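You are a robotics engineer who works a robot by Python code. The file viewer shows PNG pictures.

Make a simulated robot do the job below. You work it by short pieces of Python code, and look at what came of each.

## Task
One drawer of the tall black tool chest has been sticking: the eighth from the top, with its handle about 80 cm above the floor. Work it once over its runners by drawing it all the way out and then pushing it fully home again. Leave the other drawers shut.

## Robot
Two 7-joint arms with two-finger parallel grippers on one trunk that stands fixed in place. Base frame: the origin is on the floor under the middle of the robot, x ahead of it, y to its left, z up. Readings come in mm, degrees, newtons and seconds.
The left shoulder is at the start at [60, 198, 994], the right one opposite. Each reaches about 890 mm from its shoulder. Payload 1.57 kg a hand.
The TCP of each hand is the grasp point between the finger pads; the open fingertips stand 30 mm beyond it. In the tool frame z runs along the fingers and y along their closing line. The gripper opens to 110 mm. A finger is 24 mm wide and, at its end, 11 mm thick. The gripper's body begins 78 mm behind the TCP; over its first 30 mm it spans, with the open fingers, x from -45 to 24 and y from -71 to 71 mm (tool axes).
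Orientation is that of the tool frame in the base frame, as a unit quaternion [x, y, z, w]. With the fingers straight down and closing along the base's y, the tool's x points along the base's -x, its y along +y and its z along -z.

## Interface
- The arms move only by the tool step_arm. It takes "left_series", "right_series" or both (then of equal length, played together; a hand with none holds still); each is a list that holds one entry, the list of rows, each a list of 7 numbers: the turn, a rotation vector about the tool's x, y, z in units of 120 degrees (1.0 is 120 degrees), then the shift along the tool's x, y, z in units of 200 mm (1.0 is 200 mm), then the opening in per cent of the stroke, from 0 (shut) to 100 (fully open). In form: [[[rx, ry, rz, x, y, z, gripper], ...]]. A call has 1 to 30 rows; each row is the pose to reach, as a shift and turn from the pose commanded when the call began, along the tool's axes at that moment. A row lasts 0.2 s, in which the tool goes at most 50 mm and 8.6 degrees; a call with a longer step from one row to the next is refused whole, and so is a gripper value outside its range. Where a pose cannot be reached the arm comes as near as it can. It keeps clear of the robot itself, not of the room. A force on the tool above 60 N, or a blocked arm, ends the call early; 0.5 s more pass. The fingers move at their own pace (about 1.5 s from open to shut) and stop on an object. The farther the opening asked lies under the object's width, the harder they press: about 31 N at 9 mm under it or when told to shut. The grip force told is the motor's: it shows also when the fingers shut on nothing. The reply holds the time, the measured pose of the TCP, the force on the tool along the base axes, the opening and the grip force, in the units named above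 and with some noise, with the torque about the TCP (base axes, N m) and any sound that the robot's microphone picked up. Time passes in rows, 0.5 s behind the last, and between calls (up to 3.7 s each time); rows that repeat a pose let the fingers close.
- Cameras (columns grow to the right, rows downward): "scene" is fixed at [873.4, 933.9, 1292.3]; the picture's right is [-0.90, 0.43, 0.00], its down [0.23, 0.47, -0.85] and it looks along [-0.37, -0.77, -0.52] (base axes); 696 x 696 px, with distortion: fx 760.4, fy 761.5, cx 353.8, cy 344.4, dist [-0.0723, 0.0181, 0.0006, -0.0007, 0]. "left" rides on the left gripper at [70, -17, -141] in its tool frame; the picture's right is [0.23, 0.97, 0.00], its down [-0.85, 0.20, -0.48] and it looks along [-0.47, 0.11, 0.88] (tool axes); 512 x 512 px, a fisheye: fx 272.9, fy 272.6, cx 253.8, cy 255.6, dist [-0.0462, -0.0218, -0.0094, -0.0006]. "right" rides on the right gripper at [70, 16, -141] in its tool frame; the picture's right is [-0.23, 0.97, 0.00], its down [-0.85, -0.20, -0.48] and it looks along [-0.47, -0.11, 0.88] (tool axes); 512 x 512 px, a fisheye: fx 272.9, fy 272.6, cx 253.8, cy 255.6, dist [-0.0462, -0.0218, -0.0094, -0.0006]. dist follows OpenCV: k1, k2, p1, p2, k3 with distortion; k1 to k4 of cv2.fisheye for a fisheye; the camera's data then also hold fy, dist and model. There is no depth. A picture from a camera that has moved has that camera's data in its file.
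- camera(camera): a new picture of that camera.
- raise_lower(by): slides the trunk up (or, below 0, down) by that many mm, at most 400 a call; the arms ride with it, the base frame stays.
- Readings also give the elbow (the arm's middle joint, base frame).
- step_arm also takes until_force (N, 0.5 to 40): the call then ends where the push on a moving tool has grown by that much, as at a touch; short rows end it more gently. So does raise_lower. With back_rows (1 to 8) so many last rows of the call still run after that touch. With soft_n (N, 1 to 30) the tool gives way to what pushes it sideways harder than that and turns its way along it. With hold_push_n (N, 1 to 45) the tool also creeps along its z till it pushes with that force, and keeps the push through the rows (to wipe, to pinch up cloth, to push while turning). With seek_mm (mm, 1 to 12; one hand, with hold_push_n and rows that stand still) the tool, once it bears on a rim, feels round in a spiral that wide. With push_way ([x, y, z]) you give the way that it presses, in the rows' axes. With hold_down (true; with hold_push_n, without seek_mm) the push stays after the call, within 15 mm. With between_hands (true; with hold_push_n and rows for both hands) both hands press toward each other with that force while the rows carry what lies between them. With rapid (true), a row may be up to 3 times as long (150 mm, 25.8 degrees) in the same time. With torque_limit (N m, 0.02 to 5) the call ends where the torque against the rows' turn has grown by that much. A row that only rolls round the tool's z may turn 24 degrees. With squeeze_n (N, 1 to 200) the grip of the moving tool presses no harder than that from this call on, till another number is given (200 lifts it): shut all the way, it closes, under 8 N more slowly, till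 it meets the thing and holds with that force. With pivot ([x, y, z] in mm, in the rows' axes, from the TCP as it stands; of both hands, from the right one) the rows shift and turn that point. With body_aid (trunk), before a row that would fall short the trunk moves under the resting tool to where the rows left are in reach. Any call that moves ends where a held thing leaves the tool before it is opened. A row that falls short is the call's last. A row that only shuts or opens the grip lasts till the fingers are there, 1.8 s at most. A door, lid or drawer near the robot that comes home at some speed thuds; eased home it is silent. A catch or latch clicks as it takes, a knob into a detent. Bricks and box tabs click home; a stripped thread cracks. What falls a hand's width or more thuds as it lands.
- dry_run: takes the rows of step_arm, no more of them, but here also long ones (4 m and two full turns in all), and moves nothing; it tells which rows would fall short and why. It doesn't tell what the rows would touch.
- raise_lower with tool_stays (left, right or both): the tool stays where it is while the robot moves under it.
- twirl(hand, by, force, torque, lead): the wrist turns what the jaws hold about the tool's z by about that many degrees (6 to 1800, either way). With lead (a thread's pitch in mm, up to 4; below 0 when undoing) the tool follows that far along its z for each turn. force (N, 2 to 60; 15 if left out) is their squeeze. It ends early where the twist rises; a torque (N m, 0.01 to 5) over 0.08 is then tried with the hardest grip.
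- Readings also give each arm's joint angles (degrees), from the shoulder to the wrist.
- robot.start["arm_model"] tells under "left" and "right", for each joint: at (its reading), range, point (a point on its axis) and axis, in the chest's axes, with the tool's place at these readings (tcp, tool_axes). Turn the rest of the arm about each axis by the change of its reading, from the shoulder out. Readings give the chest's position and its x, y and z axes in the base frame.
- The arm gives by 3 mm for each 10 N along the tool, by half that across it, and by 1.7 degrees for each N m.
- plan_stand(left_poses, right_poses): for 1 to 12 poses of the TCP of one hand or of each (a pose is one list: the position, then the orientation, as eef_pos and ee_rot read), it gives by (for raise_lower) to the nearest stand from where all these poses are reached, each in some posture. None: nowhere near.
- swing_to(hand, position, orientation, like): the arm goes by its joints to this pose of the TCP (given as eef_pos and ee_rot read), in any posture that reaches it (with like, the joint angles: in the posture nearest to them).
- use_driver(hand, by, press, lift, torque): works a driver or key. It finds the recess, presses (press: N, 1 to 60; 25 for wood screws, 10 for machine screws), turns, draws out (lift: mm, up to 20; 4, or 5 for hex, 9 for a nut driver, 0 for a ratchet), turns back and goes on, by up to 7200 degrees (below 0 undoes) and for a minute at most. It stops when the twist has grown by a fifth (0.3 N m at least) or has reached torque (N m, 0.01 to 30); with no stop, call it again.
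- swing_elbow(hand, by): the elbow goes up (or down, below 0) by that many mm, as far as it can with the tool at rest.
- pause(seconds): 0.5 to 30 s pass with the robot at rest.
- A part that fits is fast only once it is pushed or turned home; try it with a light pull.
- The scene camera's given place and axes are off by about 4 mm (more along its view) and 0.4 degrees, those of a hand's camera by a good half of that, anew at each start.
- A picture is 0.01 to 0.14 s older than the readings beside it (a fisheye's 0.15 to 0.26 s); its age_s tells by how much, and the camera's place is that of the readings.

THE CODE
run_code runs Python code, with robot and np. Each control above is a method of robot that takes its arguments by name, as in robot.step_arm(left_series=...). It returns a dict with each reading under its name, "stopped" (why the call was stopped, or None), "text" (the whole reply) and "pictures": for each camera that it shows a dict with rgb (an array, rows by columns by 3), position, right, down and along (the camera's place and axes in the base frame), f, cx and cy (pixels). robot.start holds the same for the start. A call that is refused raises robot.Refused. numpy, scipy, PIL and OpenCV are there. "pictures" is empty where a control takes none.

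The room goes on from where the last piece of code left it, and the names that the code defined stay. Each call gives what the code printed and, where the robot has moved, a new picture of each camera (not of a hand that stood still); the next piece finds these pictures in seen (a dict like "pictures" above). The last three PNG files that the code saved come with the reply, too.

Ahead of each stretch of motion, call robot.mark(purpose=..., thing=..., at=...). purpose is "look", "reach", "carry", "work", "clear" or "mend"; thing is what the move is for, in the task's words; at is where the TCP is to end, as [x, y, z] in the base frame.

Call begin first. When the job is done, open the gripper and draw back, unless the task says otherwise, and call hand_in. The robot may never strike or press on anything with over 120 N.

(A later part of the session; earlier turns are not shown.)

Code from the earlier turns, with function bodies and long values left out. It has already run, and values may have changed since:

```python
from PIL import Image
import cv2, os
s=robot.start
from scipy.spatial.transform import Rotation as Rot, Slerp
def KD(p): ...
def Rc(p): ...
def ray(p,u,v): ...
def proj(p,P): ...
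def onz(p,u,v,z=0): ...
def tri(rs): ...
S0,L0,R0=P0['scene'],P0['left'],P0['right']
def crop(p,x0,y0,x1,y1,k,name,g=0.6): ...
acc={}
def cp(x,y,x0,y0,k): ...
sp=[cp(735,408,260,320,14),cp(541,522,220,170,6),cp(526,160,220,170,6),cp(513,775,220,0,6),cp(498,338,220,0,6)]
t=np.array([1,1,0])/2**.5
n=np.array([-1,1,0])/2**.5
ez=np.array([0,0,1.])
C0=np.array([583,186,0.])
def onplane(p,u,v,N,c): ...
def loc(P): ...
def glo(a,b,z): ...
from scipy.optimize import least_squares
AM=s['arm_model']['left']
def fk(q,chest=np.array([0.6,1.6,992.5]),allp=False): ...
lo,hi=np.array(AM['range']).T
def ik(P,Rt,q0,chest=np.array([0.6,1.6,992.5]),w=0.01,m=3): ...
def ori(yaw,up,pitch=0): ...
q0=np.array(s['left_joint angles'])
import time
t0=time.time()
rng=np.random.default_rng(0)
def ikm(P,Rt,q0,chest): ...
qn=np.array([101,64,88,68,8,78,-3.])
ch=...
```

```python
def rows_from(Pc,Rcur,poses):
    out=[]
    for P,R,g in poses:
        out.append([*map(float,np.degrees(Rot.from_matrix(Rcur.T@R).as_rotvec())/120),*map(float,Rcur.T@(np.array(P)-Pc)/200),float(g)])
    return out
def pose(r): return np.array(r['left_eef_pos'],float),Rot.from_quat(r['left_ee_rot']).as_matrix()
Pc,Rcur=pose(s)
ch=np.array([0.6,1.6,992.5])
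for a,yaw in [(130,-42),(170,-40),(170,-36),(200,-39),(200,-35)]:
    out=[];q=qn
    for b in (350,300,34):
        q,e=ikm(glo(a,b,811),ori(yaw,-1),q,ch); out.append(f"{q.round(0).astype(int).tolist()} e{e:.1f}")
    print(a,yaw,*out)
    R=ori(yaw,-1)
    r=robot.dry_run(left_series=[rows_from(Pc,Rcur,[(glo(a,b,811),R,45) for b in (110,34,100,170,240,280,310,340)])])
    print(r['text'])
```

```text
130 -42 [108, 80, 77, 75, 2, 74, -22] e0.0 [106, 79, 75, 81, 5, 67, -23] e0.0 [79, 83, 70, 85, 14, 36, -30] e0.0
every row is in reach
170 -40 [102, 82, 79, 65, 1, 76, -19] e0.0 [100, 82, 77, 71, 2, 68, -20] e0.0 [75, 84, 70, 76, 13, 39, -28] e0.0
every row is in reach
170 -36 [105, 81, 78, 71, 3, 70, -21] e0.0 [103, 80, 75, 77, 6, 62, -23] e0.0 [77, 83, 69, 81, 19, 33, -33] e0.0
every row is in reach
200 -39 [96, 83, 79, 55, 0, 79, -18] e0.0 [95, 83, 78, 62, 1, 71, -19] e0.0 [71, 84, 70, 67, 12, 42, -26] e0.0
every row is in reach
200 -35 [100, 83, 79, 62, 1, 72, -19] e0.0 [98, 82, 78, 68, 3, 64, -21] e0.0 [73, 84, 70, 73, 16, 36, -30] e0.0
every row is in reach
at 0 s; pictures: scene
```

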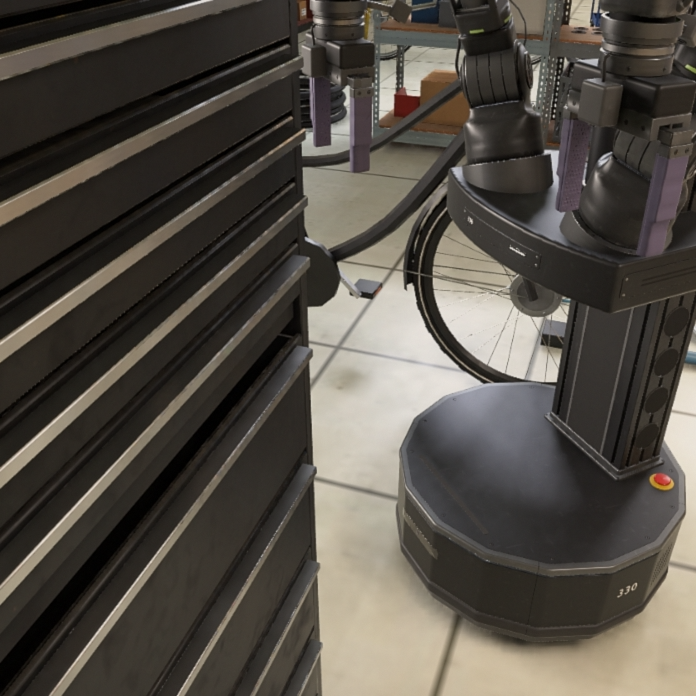

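```python
A=185; YAW=-40; RG=ori(YAW,-1)
def ease(N,ramp=0.25):
    u=(np.arange(N)+.5)/N; v=np.minimum(1,np.minimum(u,1-u)/ramp); c=np.cumsum(v); return c/c[-1]
def line(P0_,R0_,g0,P1,R1,g1,N,ramp=0.25):
    sl=Slerp([0,1],Rot.from_matrix([R0_,R1]))
    return [(P0_+(P1-P0_)*u,sl(min(u,1)).as_matrix(),g0+(g1-g0)*u) for u in ease(N,ramp)]
Ppre=glo(A,100,811.5)
poses=line(Pc,Rcur,100,Ppre,RG,42,18)
rows=rows_from(Pc,Rcur,poses)
d=robot.dry_run(left_series=[rows+rows_from(Pc,Rcur,[(glo(A,b,811.5),RG,42) for b in (34,100,170,240,280,310,345)])])
print(d['text'])
if 'every row' in d['text']:
    robot.mark(purpose='reach',thing='handle of the eighth drawer of the tool chest',at=list(map(float,Ppre)))
    r=robot.step_arm(left_series=[rows]); print(r['text']); print(loc(r['left_eef_pos']))
```

```text
every row is in reach
clock: 4.9
left_eef_pos: [642.0, 388.4, 811.6]
left_ee_rot: [0.3, -0.639, 0.642, -0.299]
left_wrist_force: [-0.1, -0.2, 0.0]
left_moment: [-0.01, 0.01, -0.01]
left_gripper_width: 45.0
left_grip_force: 0.0
left_joint angles: [52.4, 57.0, 12.6, 74.9, 76.4, 70.2, -54.4]
left_elbow: [234.6, 448.4, 1054.1]
right_eef_pos: [462.0, 19.6, 994.8]
right_ee_rot: [0.0, 1.0, -0.001, 0.0]
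right_wrist_force: [0.0, -0.1, -0.5]
right_moment: [-0.06, 0.02, 0.03]
right_gripper_width: 110.3
right_grip_force: 0.0
right_joint angles: [-43.4, 27.3, -10.4, 86.8, -12.1, 77.9, 37.5]
right_elbow: [188.1, -176.9, 1274.8]
left joints allow a turn about the tool's z of: [120.0, -220.0]
trunk travel left (down, up): [-442.0, 148.0]
chest position: [0.8, 1.6, 994.4]
chest axes: [[1.0, 0.0, -0.0017], [0.0, 1.0, -0.0014], [0.0017, 0.0014, 1.0]]
[184.838 101.399 811.6  ]
at 5 s; pictures: scene, left
```

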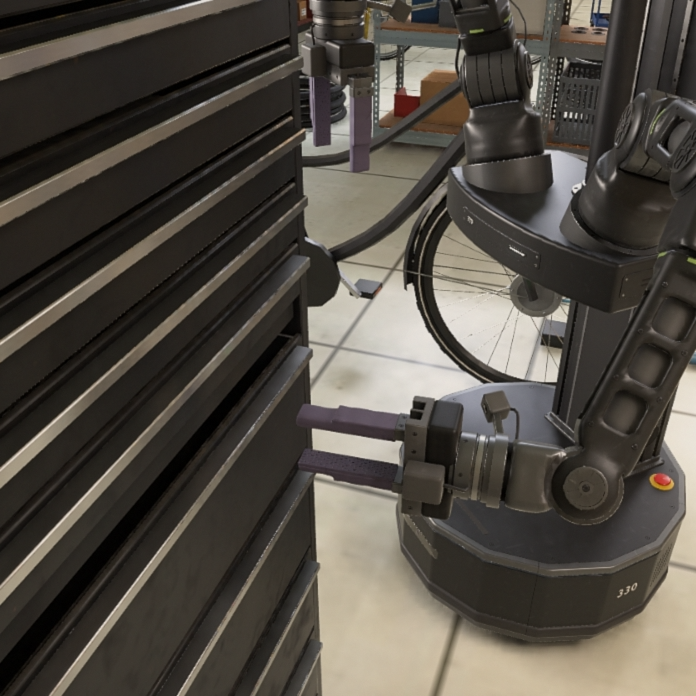

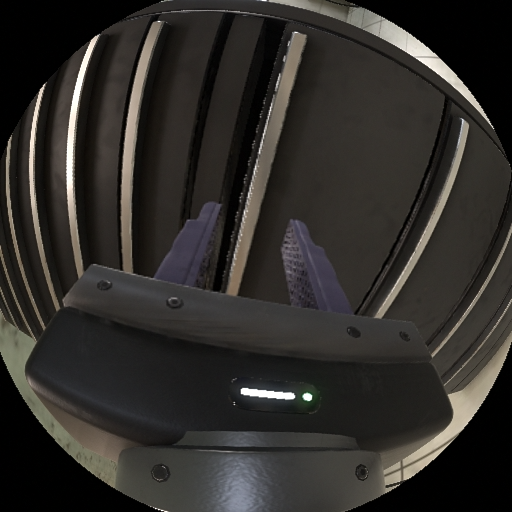

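```python
def avg(c,k=3):
    L=[robot.camera(camera=c)['pictures'][c] for i in range(k)]
    p=dict(L[-1]); p['rgb']=np.mean([l['rgb'] for l in L],0).astype(np.uint8); return p
L1=avg('left');S1=avg('scene')
def over(p,curves,k,name,box=None,g=0.6):
    x0,y0,x1,y1=box or (0,0,p['rgb'].shape[1],p['rgb'].shape[0])
    a=cv2.resize(p['rgb'][y0:y1,x0:x1],None,fx=k,fy=k,interpolation=cv2.INTER_CUBIC); a=(255*(a/255.)**g).astype(np.uint8)
    for pts,col in curves:
        for u,v in proj(p,pts):
            if u>-1e3: cv2.circle(a,(int(round((u-x0+.5)*k-.5)),int(round((v-y0+.5)*k-.5))),1,col,-1)
    Image.fromarray(a).save(name)
aa=np.linspace(30,587,30)
cv=[([glo(a,23,z) for a in aa],(255,0,0)) for z in (817,806,937,1006.5,1078,1149)]
Pn,Rn=pose(r)
tips=[Pn+Rn@np.array([x,y,30]) for x in (-12,12) for y in (-33.5,-22.5,22.5,33.5)]
cv.append((tips,(0,255,0)))
over(L1,cv,2.5,'c1.png'); over(S1,cv,5,'c2.png',(180,330,400,520))
# rectified front view
T,Z=np.meshgrid(np.arange(-100,700,1.25),np.arange(1700,100,-1.25))
Pw=C0+T.reshape(-1,1)*t+23*n+Z.reshape(-1,1)*ez
uv=proj(L1,Pw).astype(np.float32).reshape(*T.shape,2)
im=cv2.remap(L1['rgb'],uv[...,0],uv[...,1],cv2.INTER_CUBIC); im=(255*(im/255.)**.6).astype(np.uint8)
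for z in range(200,1700,100): cv2.putText(im,str(z),(0,int((1700-z)/1.25)),0,.5,(255,255,0))
Image.fromarray(im).save('c3.png')
print(loc(L1['position']))
```

```text
[101.258 235.184 827.3  ]
at 5 s; pictures: c1.png, c2.png, c3.png
```

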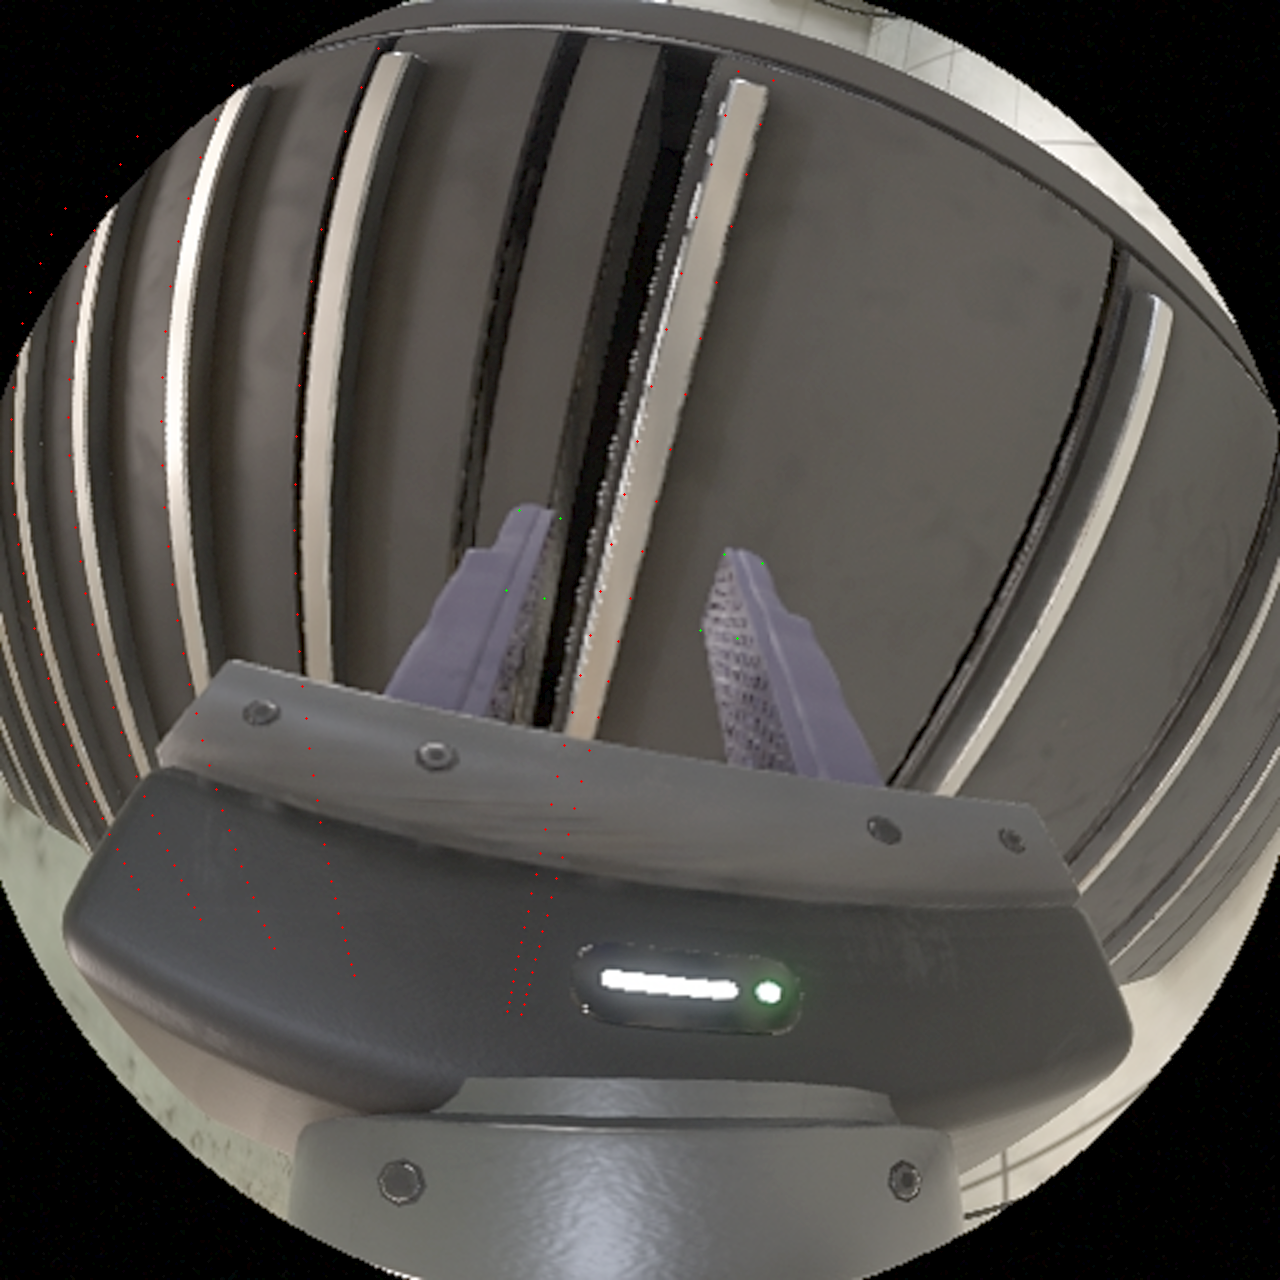

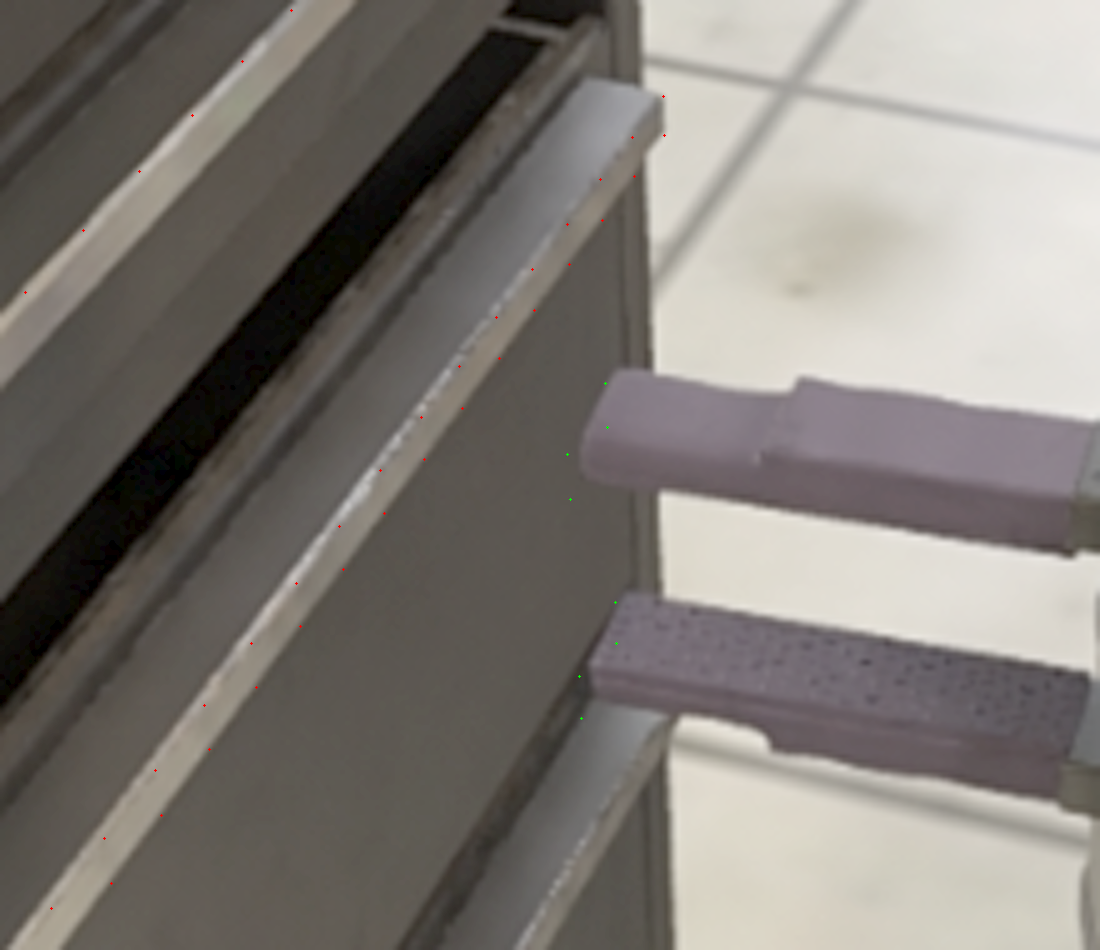

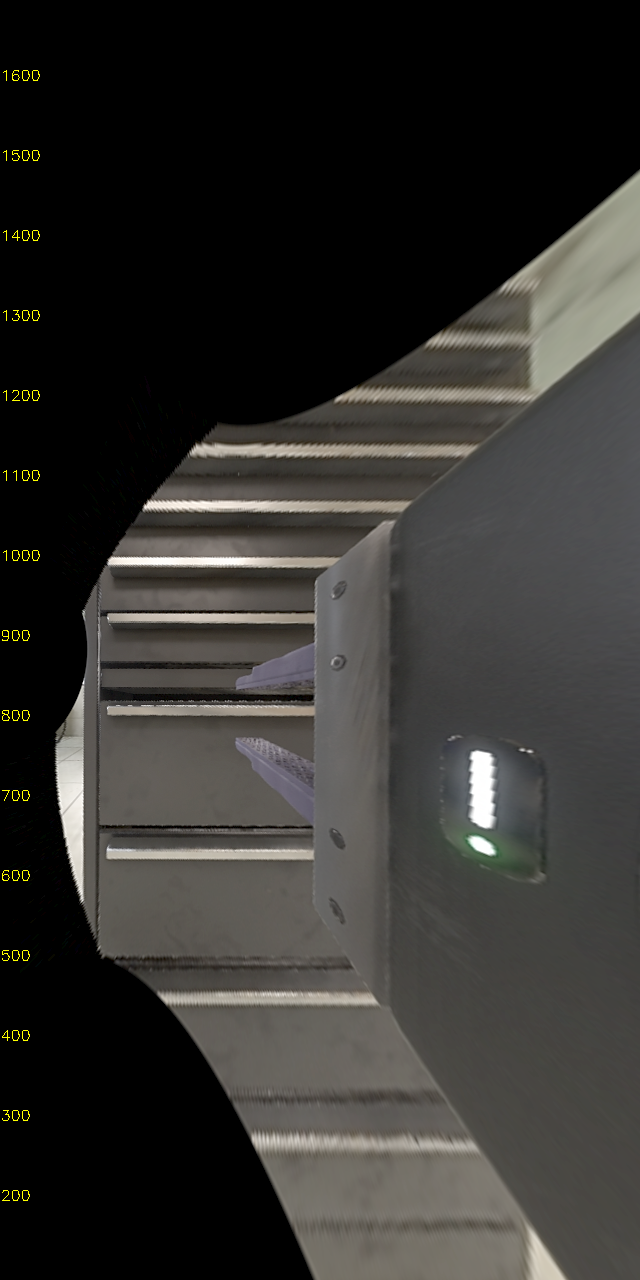

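```python
for a,b in [((733,78),sp[0]),((385,51),sp[1])]:
    P,e=tri([ray(L1,*cp(*a,0,0,2.5)),ray(S0,*b)]); print(loc(P),e)
Pg=glo(A,33,812)
poses=line(Ppre,RG,42,Pg,RG,30,7,0.35)+[(Pg,RG,0),(Pg,RG,0)]
robot.mark(purpose='reach',thing='handle of the eighth drawer of the tool chest',at=list(map(float,Pg)))
r=robot.step_arm(left_series=[rows_from(Ppre,RG,poses)])
def rep(r):
    F=np.array(r['left_wrist_force']); print(r['text'].split('right_eef')[0]); print('stopped',r['stopped'],'| loc',loc(r['left_eef_pos']),'F(t,n,z)',np.array([F@t,F@n,F[2]]))
    print([l for l in r['text'].split('\n') if not l.startswith(('left_','right_','clock'))])
rep(r)
```

```text
[ 33.47   23.985 818.464] [np.float64(0.7591513546372987), np.float64(0.7591513546373607)]
[ 30.935  22.666 935.167] [np.float64(2.0065712097944663), np.float64(2.0065712097947443)]
clock: 7.5
left_eef_pos: [690.4, 341.5, 810.0]
left_ee_rot: [-0.299, 0.641, -0.641, 0.299]
left_wrist_force: [0.7, -1.3, -4.4]
left_mean force: [0.45, -0.8, -3.25]
left_moment: [0.16, 0.01, 0.2]
left_gripper_width: 11.5
left_grip_force: 31.6
left_joint angles: [46.7, 60.5, 14.8, 71.9, 78.4, 64.0, -54.6]
left_elbow: [261.7, 430.9, 1038.1]

stopped None | loc [185.898  34.012 810.   ] F(t,n,z) [-0.424 -1.414 -4.4  ]
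["left joints allow a turn about the tool's z of: [120.0, -220.0]", 'trunk travel left (down, up): [-442.0, 148.0]', 'chest position: [2.5, 1.1, 994.3]', 'chest axes: [[1.0, -0.0001, -0.0027], [0.0001, 1.0, -0.0016], [0.0027, 0.0016, 1.0]]']
at 8 s; pictures: scene, left
```

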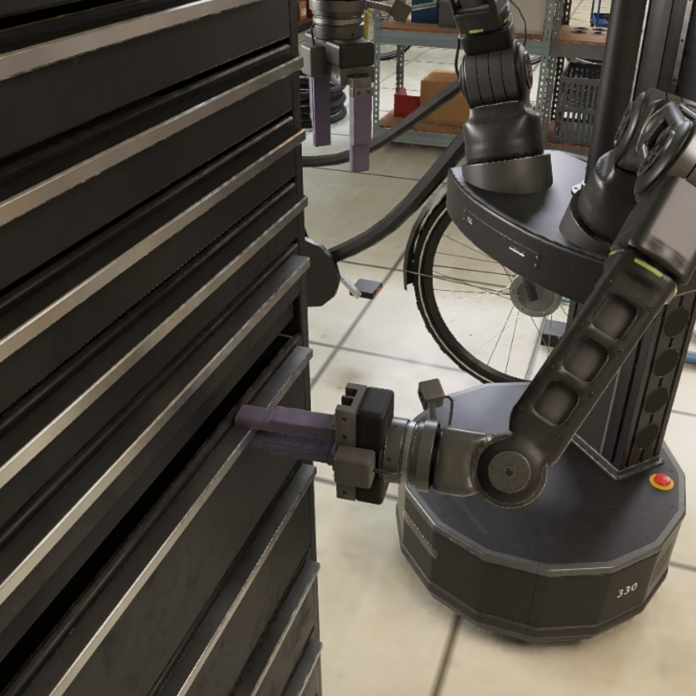

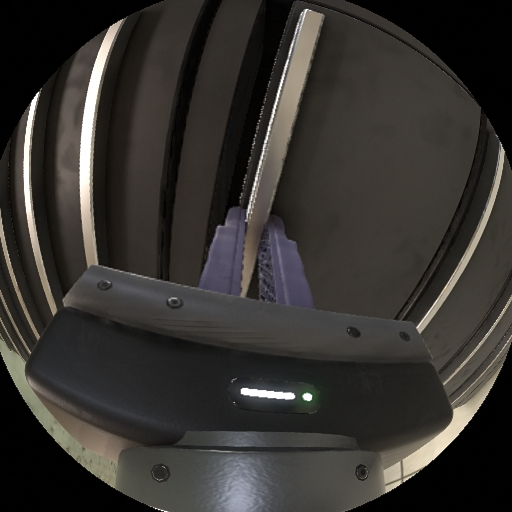

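```python
L2=avg('left');S2=avg('scene'); rg=r
poses=[(glo(A,33+b,811),RG,0) for b in np.linspace(0,305,31)[1:]]
rows=rows_from(Pg,RG,poses)
d=robot.dry_run(left_series=[rows]); print(d['text'])
if 'every row' in d['text']:
    robot.mark(purpose='work',thing='eighth drawer of the tool chest: draw it all the way out',at=list(map(float,poses[-1][0])))
    r=robot.step_arm(left_series=[rows],until_force=22); rep(r)
```

```text
every row is in reach
clock: 17.7
left_eef_pos: [534.5, 497.0, 809.0]
left_ee_rot: [-0.297, 0.642, -0.641, 0.297]
left_wrist_force: [3.5, -4.7, -1.2]
left_moment: [0.14, -0.05, 0.2]
left_gripper_width: 11.6
left_grip_force: 30.8
left_joint angles: [81.4, 61.4, 38.6, 70.3, 45.6, 73.3, -42.5]
left_elbow: [123.9, 501.8, 1013.6]

stopped stopped in row 24 (left hand): the force on the tool changed by as much as was asked; the commanded pose now lies on the row's line, as far along as the tool got | loc [185.616 254.205 809.   ] F(t,n,z) [-0.849 -5.798 -1.2  ]
["left joints allow a turn about the tool's z of: [180.0, -220.0]", 'trunk travel left (down, up): [-442.0, 148.0]', 'chest position: [1.8, 1.0, 993.8]', 'chest axes: [[1.0, 0.001, -0.0023], [-0.001, 1.0, -0.0017], [0.0023, 0.0017, 1.0]]', "stopped in row 24 (left hand): the force on the tool changed by as much as was asked; the commanded pose now lies on the row's line, as far along as the tool got"]
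at 18 s; pictures: scene, left
```

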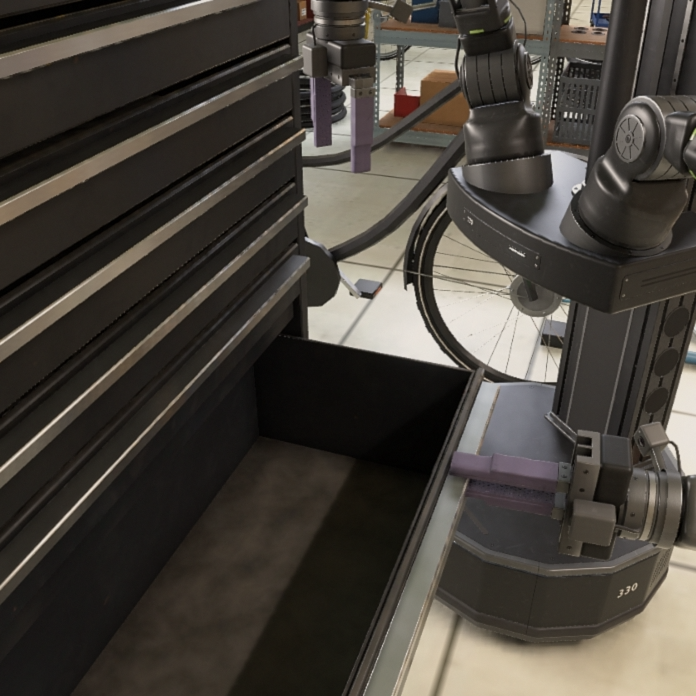

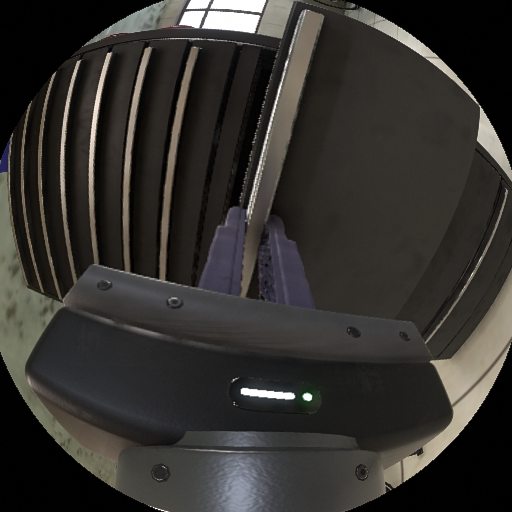

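```python
L3=avg('left');S3=avg('scene',4); rout=r
over(S3,[],4,'c1.png',(220,300,520,560),0.45)
over(L3,[],2.5,'c2.png',None,0.6)
a=np.hstack([cv2.resize(p['rgb'][0:310,190:350],None,fx=4,fy=4,interpolation=cv2.INTER_CUBIC) for p in (L2,L3)]); Image.fromarray((255*(a/255.)**.6).astype(np.uint8)).save('c3.png')
for nm,uv in [('back bottom corner',(260,435)),('back corner upper',(255,368)),('front top inner',(470,372)),('side top at chest',(280,336))]:
    print(nm,[loc(onplane(S3,*uv,t,C0@t+a)) for a in (30,40)])
print('handle end',loc(onplane(S3,499,384,t,C0@t+30)))
```

```text
back bottom corner [array([ 30.   , -55.879, 666.928]), array([ 40.   , -50.492, 675.809])]
back corner upper [array([ 30.   , -55.115, 772.639]), array([ 40.   , -49.738, 780.018])]
front top inner [array([ 30.   , 211.885, 825.722]), array([ 40.   , 213.47 , 832.348])]
side top at chest [array([ 30.   , -18.114, 826.346]), array([ 40.   , -13.263, 832.963])]
handle end [ 30.    245.174 817.182]
at 18 s; pictures: c1.png, c2.png, c3.png
```

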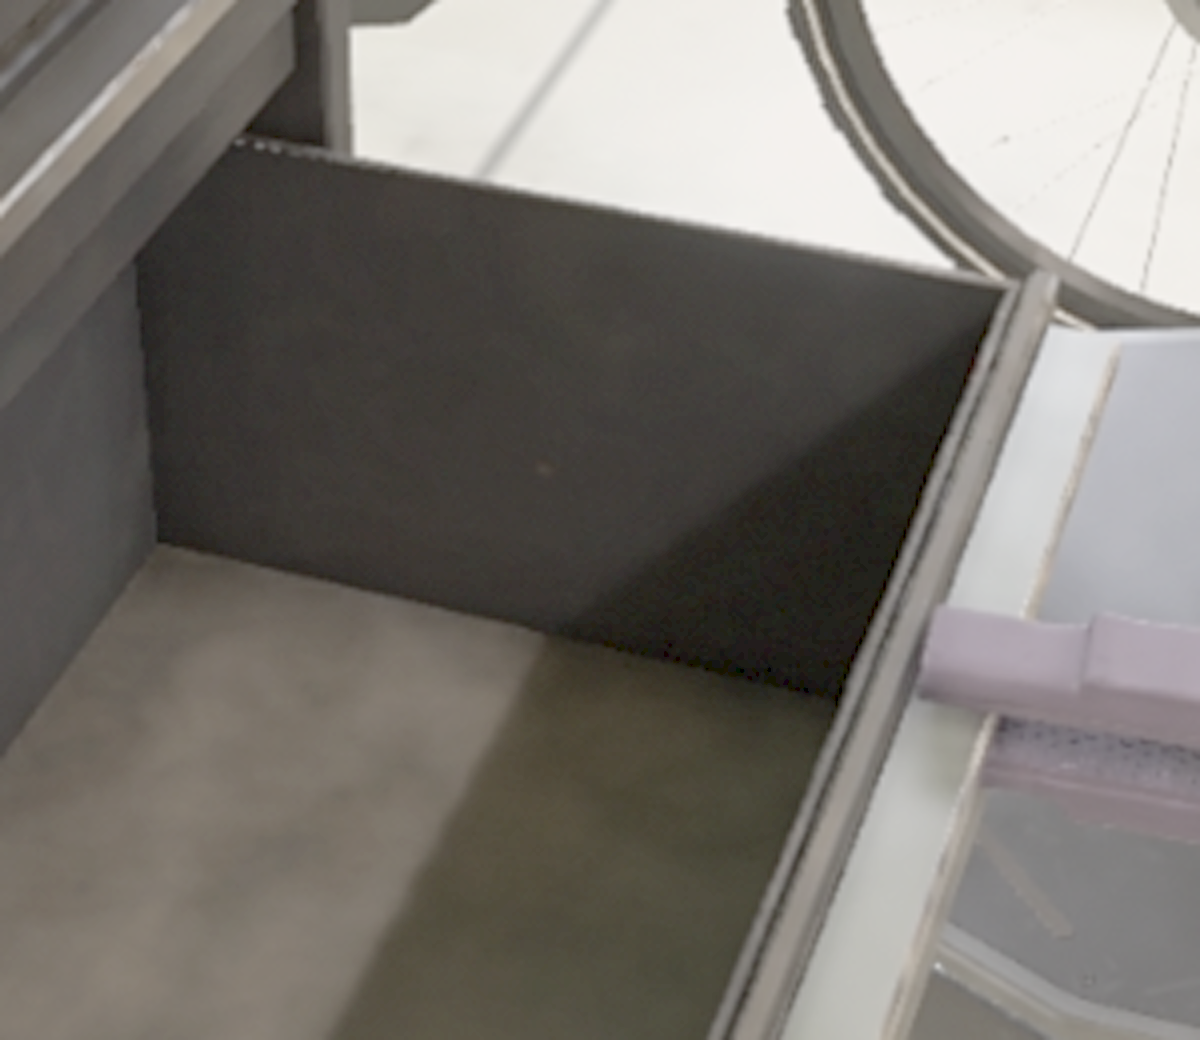

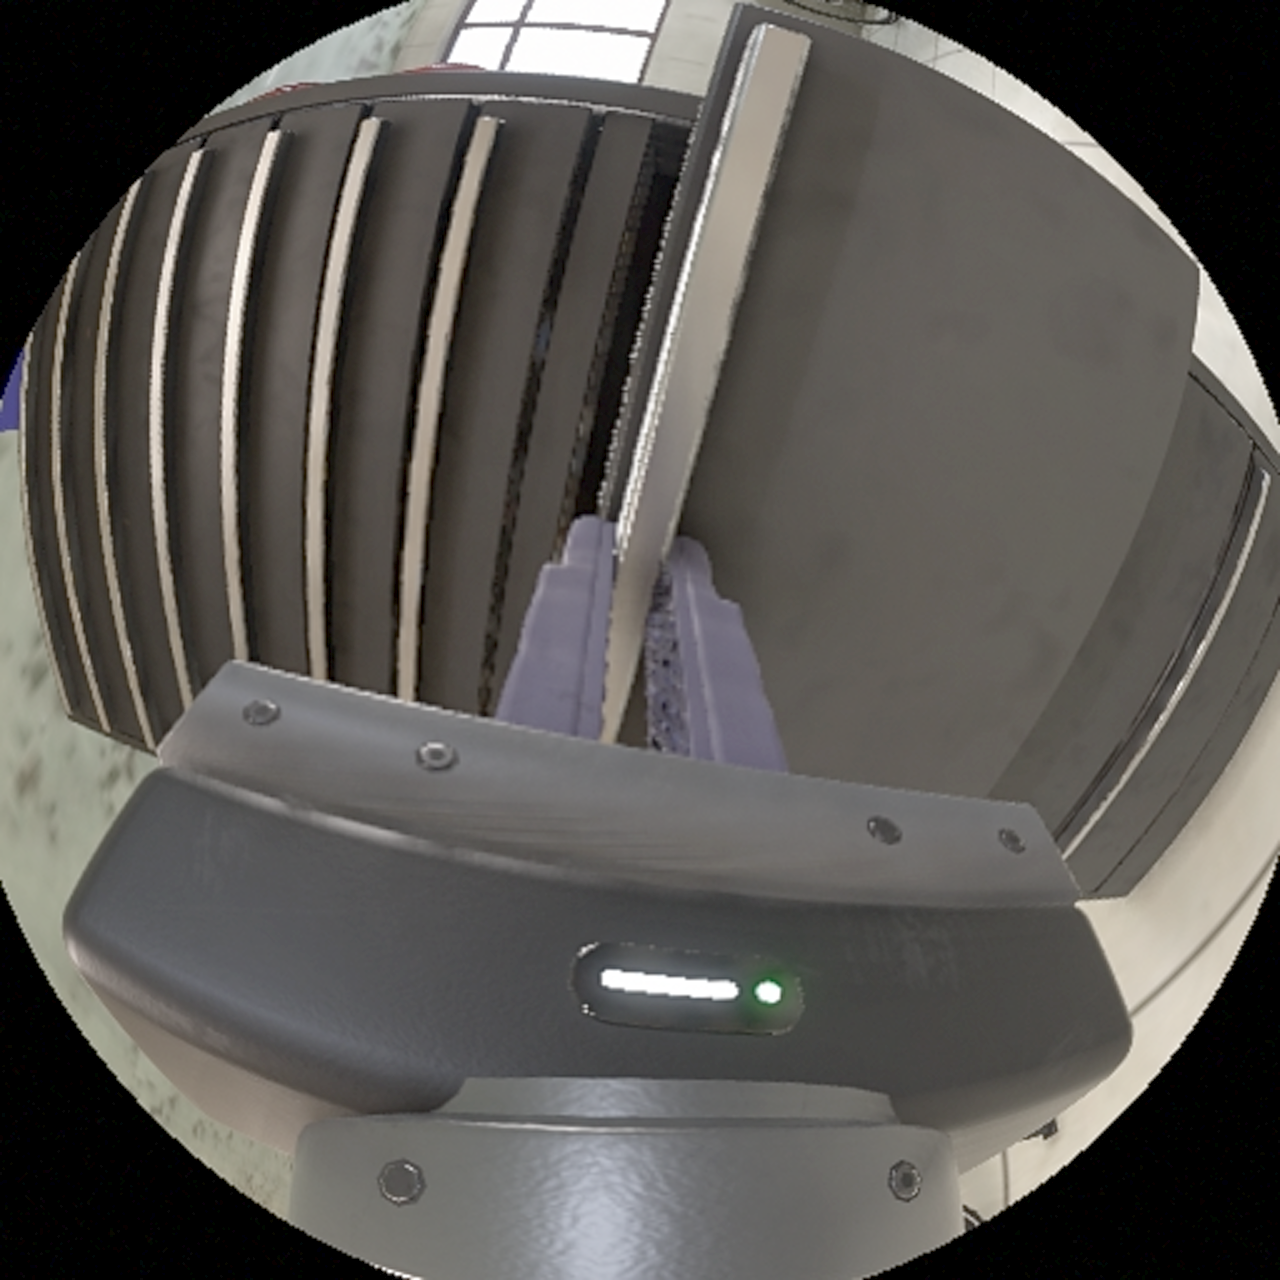

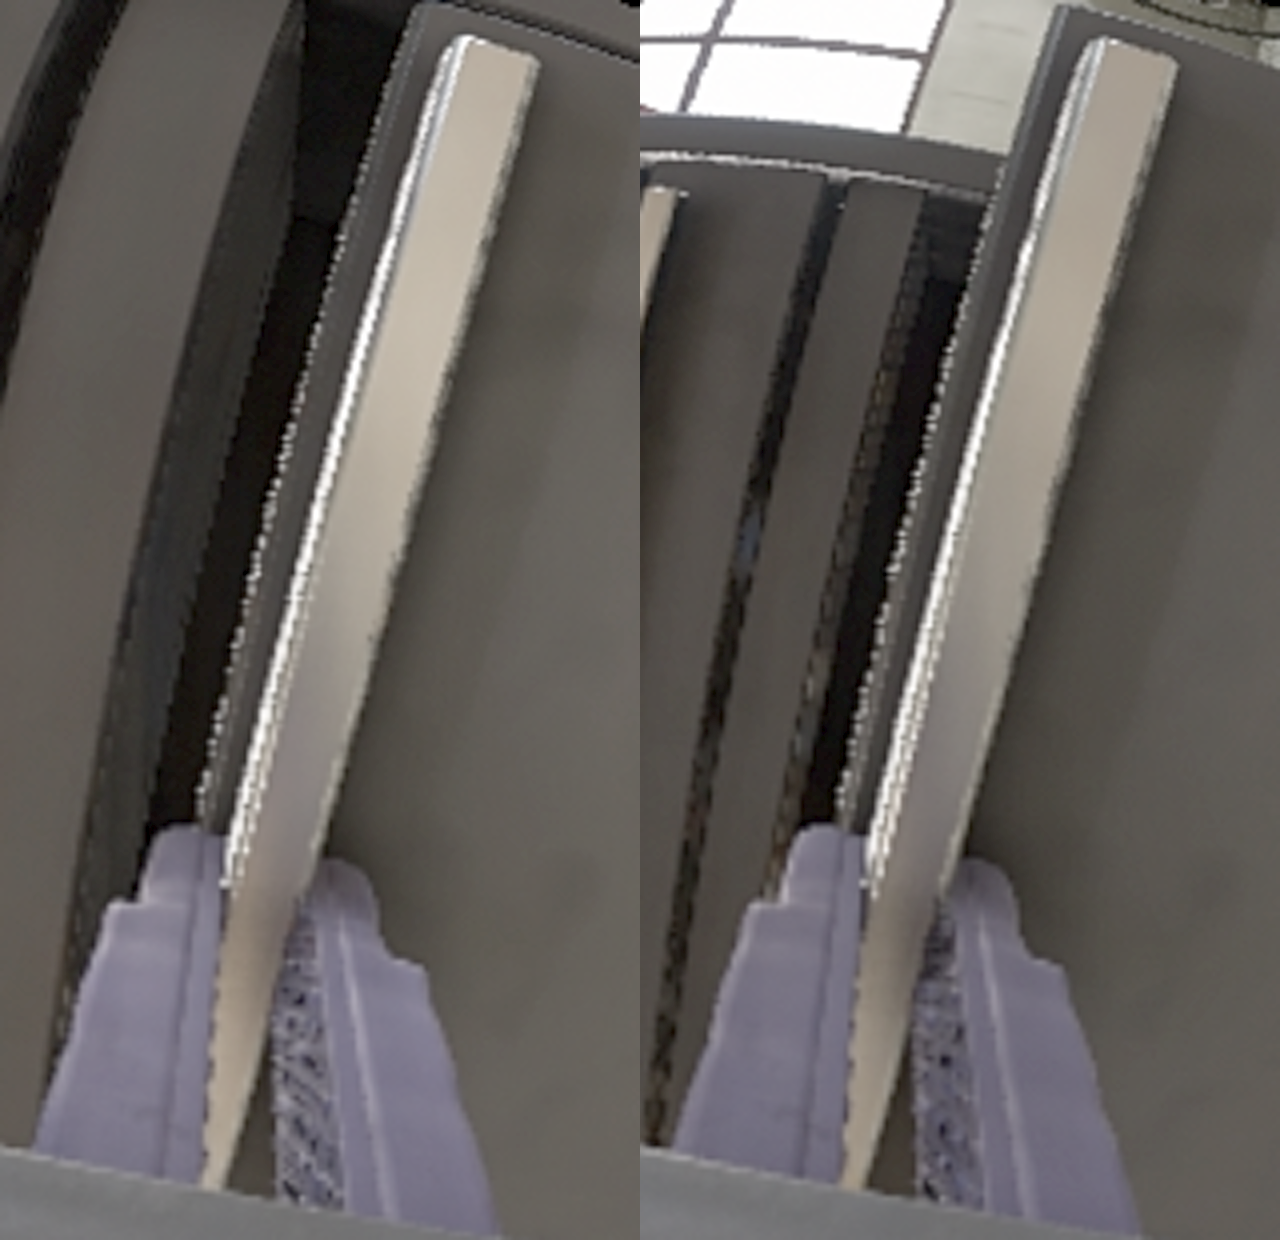

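```python
Z3=np.zeros(3)
robot.mark(purpose='work',thing='eighth drawer of the tool chest: draw it all the way out',at=list(map(float,glo(A,262,811))))
r=robot.step_arm(left_series=[rows_from(Z3,RG,[(n*b,RG,0) for b in (2,4,6,8,8,8)])]); rep(r)
```

```text
clock: 19.0
left_eef_pos: [534.5, 497.0, 809.0]
left_ee_rot: [-0.297, 0.643, -0.641, 0.297]
left_wrist_force: [15.7, -11.9, -8.9]
left_mean force: [15.24, -11.69, -8.05]
left_moment: [0.09, 0.05, 0.05]
left_gripper_width: 11.6
left_grip_force: 31.2
left_joint angles: [82.8, 62.1, 40.9, 70.5, 43.5, 72.5, -41.7]
left_elbow: [119.5, 500.8, 1010.9]

stopped None | loc [185.616 254.205 809.   ] F(t,n,z) [  2.687 -19.516  -8.9  ]
["left joints allow a turn about the tool's z of: [180.0, -220.0]", 'trunk travel left (down, up): [-442.0, 148.0]', 'chest position: [4.3, -0.3, 992.8]', 'chest axes: [[1.0, -0.0007, -0.0036], [0.0007, 1.0, -0.0015], [0.0036, 0.0015, 1.0]]']
at 19 s; pictures: scene
```

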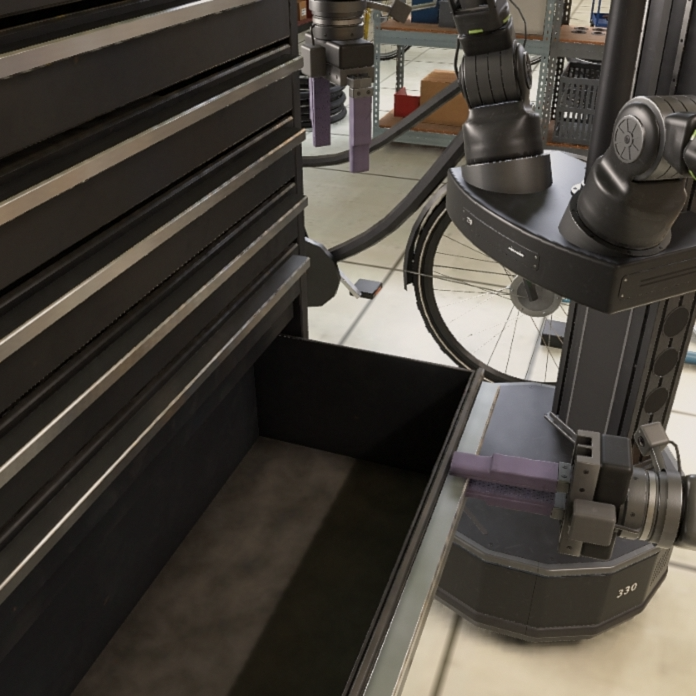

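```python
r=robot.step_arm(left_series=[rows_from(Z3,RG,[(n*b-ez*b*0.25,RG,0) for b in (3,6,9,9,9)])]); rep(r)
```

```text
clock: 20.3
left_eef_pos: [532.0, 499.5, 811.2]
left_ee_rot: [0.296, -0.642, 0.643, -0.296]
left_wrist_force: [24.3, -17.8, -3.2]
left_mean force: [25.35, -17.69, -4.46]
left_moment: [0.1, 0.11, 0.03]
left_gripper_width: 11.5
left_grip_force: 30.8
left_joint angles: [82.9, 62.3, 40.8, 69.9, 43.3, 73.3, -41.4]
left_elbow: [118.3, 500.4, 1009.9]

stopped None | loc [185.616 257.74  811.2  ] F(t,n,z) [  4.596 -29.769  -3.2  ]
["left joints allow a turn about the tool's z of: [170.0, -220.0]", 'trunk travel left (down, up): [-442.0, 148.0]', 'chest position: [4.1, 0.7, 994.0]', 'chest axes: [[1.0, -0.0003, -0.0041], [0.0003, 1.0, -0.0007], [0.0041, 0.0007, 1.0]]']
at 20 s; pictures: scene
```

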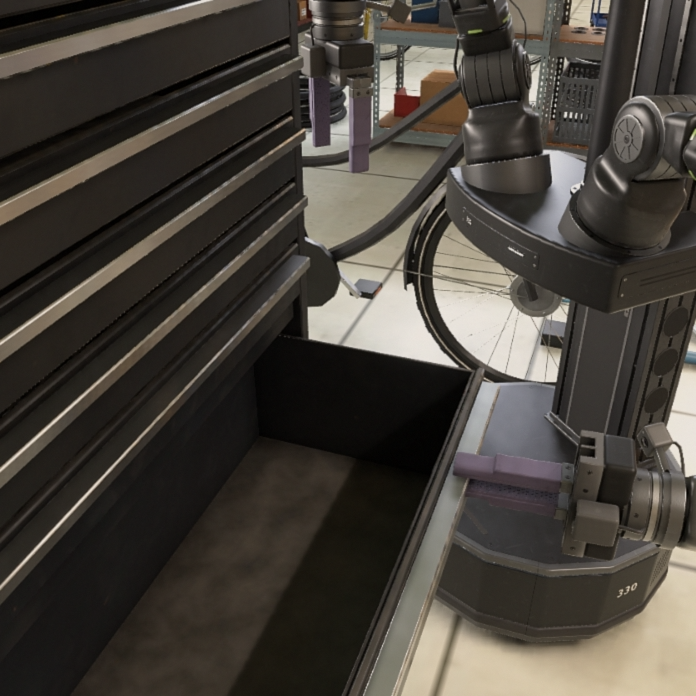

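```python
S4=avg('scene',4);L4=avg('left')
a=np.hstack([cv2.resize(p['rgb'][350:530,420:530],None,fx=6,fy=6,interpolation=cv2.INTER_CUBIC) for p in (S3,S4)]); Image.fromarray((255*(a/255.)**.6).astype(np.uint8)).save('c1.png')
def shift(pa,pb,box):
    x0,y0,x1,y1=box
    g=[cv2.cvtColor(p['rgb'][y0:y1,x0:x1],cv2.COLOR_RGB2GRAY).astype(np.float32) for p in (pa,pb)]
    W=np.eye(2,3,dtype=np.float32); cc,W=cv2.findTransformECC(g[0],g[1],W,cv2.MOTION_TRANSLATION); return round(cc,3),W[:,2]
print('drawer front',shift(S3,S4,(455,375,492,440)),shift(S3,S4,(360,610,440,690)),'hand',shift(S3,S4,(545,440,620,550)))
```

```text
drawer front (1.0, array([ 0.003, -0.004], dtype=float32)) (1.0, array([-0.018,  0.015], dtype=float32)) hand (0.978, array([3.342, 0.624], dtype=float32))
at 20 s; pictures: c1.png
```

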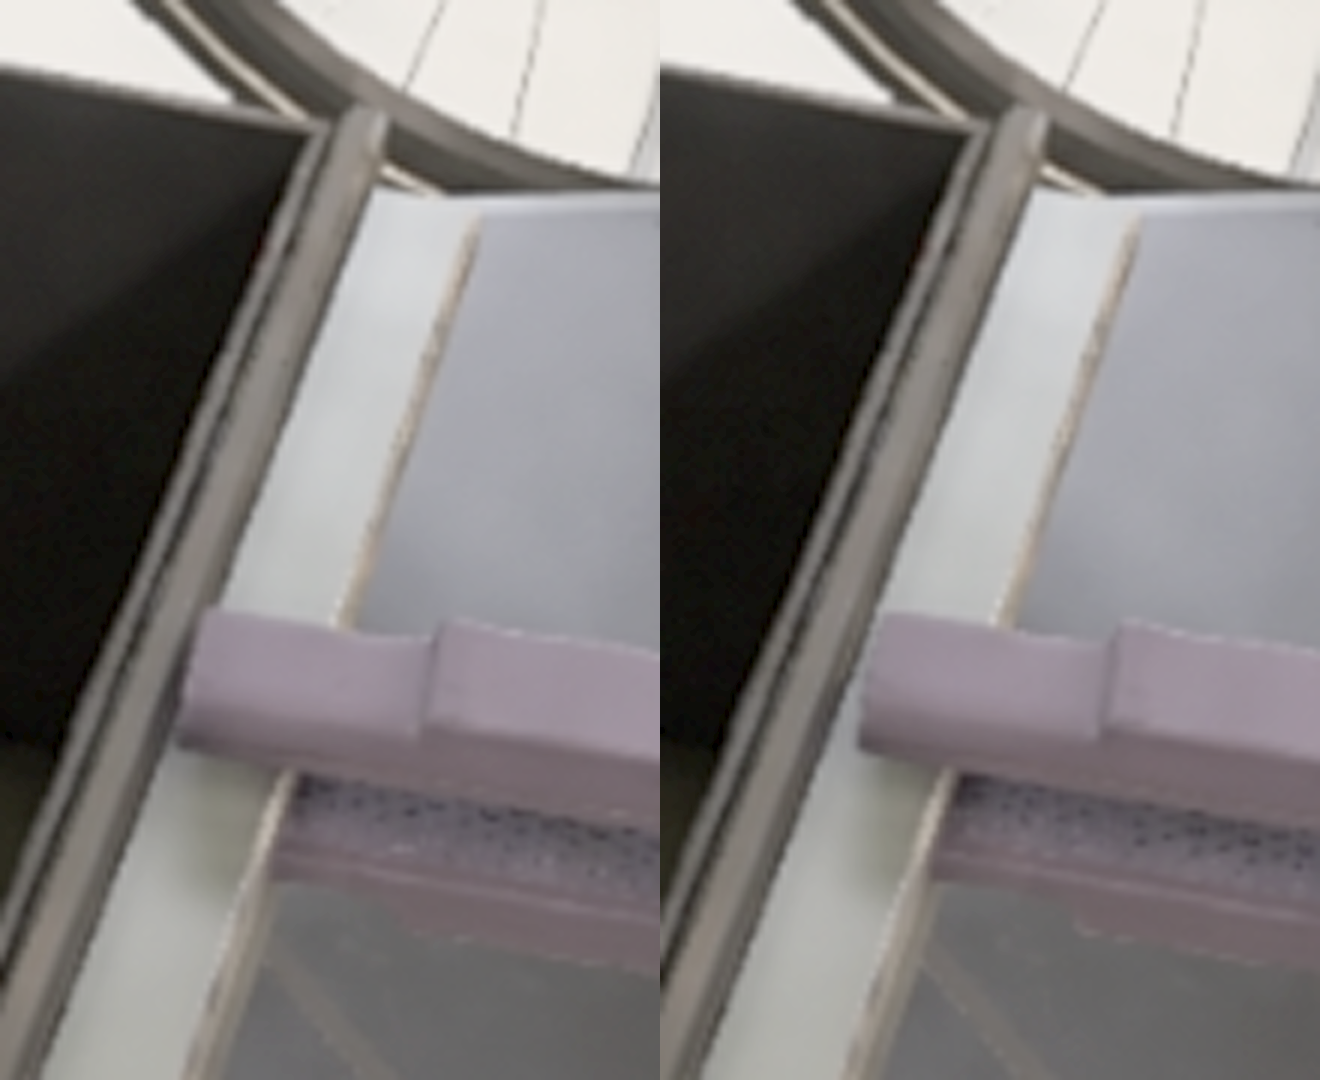

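```python
v=np.array([4,8]+[12]*16+[10,8,6,5,4,3,3,2,0,0],float); c=np.cumsum(v); print(c[-1],len(c))
rows=rows_from(Z3,RG,[(-n*b+ez*1.5*b/c[-1],RG,0) for b in c])
d=robot.dry_run(left_series=[rows]); print(d['text'])
if 'every row' in d['text']:
    robot.mark(purpose='work',thing='eighth drawer of the tool chest: push it fully home',at=list(map(float,glo(A,37,810))))
    r=robot.step_arm(left_series=[rows]); rep(r)
    S5=avg('scene',4);L5=avg('left')
    print('vs start',shift(acc['scene'],S5,(270,340,316,390)),shift(acc['scene'],S5,(60,560,150,680)))
```

```text
245.0 28
every row is in reach
clock: 26.0
left_eef_pos: [688.1, 341.9, 810.6]
left_ee_rot: [0.297, -0.641, 0.642, -0.297]
left_wrist_force: [-17.1, 4.9, -0.6]
left_mean force: [-17.29, 4.93, -0.18]
left_moment: [0.04, 0.01, 0.11]
left_gripper_width: 11.6
left_grip_force: 31.5
left_joint angles: [63.3, 69.4, 44.8, 71.3, 49.4, 49.9, -45.7]
left_elbow: [215.4, 467.4, 983.7]

stopped None | loc [184.555  35.921 810.6  ] F(t,n,z) [-8.627 15.556 -0.6  ]
["left joints allow a turn about the tool's z of: [180.0, -220.0]", 'trunk travel left (down, up): [-442.0, 148.0]', 'chest position: [0.0, 2.2, 993.6]', 'chest axes: [[1.0, 0.0005, -0.0006], [-0.0005, 1.0, -0.002], [0.0006, 0.002, 1.0]]', 'heard: thud']
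vs start (1.0, array([ 0.017, -0.028], dtype=float32)) (1.0, array([ 0.007, -0.023], dtype=float32))
at 26 s; pictures: scene, left
```

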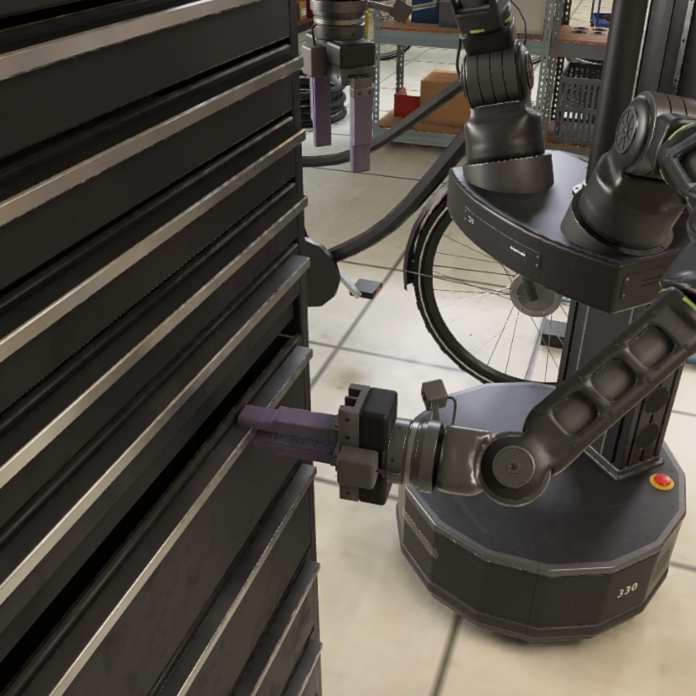

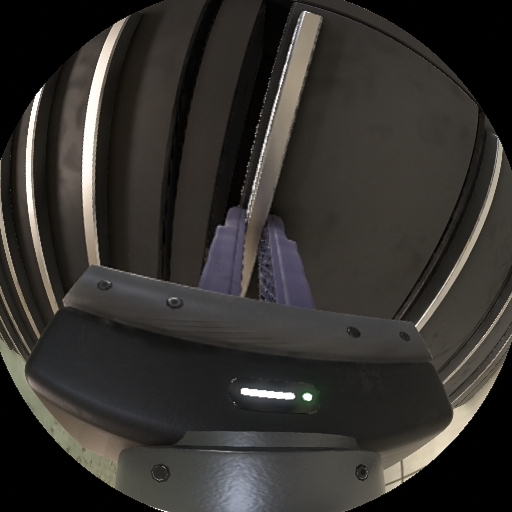

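```python
off=n*5-t*1
poses=[(off,RG,0),(off,RG,40)]+[(off+n*135*u,RG,40+60*min(1,u*1.3)) for u in ease(8,0.35)]
robot.mark(purpose='clear',thing='handle of the eighth drawer of the tool chest',at=list(map(float,glo(A,170,810))))
r=robot.step_arm(left_series=[rows_from(Z3,RG,poses)]); rep(r)
S6=avg('scene',4)
print('drawer vs start',shift(acc['scene'],S6,(270,340,316,390)),shift(acc['scene'],S6,(60,560,150,680)))
for b in [(250,50,305,100),(250,125,305,170),(250,190,308,240),(260,250,310,300),(270,460,318,520),(280,555,320,610),(290,635,322,690),(20,10,200,80)]:
    print(b,shift(acc['scene'],S6,b))
df=np.abs(S6['rgb'].astype(int)-acc['scene']['rgb']).clip(0,63)*4
Image.fromarray(df.astype(np.uint8)).save('c1.png')
```

```text
clock: 29.0
left_eef_pos: [594.1, 434.9, 812.1]
left_ee_rot: [-0.301, 0.641, -0.64, 0.298]
left_wrist_force: [-0.5, 0.5, 0.0]
left_moment: [0.02, -0.04, 0.01]
left_gripper_width: 109.7
left_grip_force: 0.1
left_joint angles: [76.7, 62.8, 42.8, 75.6, 46.9, 61.7, -44.5]
left_elbow: [148.8, 495.2, 1012.8]

stopped None | loc [183.848 168.15  812.1  ] F(t,n,z) [0.    0.707 0.   ]
["left joints allow a turn about the tool's z of: [180.0, -220.0]", 'trunk travel left (down, up): [-442.0, 148.0]', 'chest position: [2.4, 1.6, 994.3]', 'chest axes: [[1.0, 0.0, -0.0015], [0.0, 1.0, -0.0016], [0.0015, 0.0016, 1.0]]']
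drawer vs start (1.0, array([ 0.02, -0.02], dtype=float32)) (1.0, array([ 0.017, -0.006], dtype=float32))
(250, 50, 305, 100) (0.998, array([0.031, 0.002], dtype=float32))
(250, 125, 305, 170) (1.0, array([0.011, 0.009], dtype=float32))
(250, 190, 308, 240) (0.999, array([-0.011, -0.029], dtype=float32))
(260, 250, 310, 300) (0.999, array([-0.068, -0.026], dtype=float32))
(270, 460, 318, 520) (0.999, array([ 0.011, -0.007], dtype=float32))
(280, 555, 320, 610) (0.997, array([0.03 , 0.107], dtype=float32))
(290, 635, 322, 690) (0.986, array([0.096, 0.167], dtype=float32))
(20, 10, 200, 80) (0.991, array([-0.214,  0.173], dtype=float32))
at 29 s; pictures: scene, left, c1.png
```

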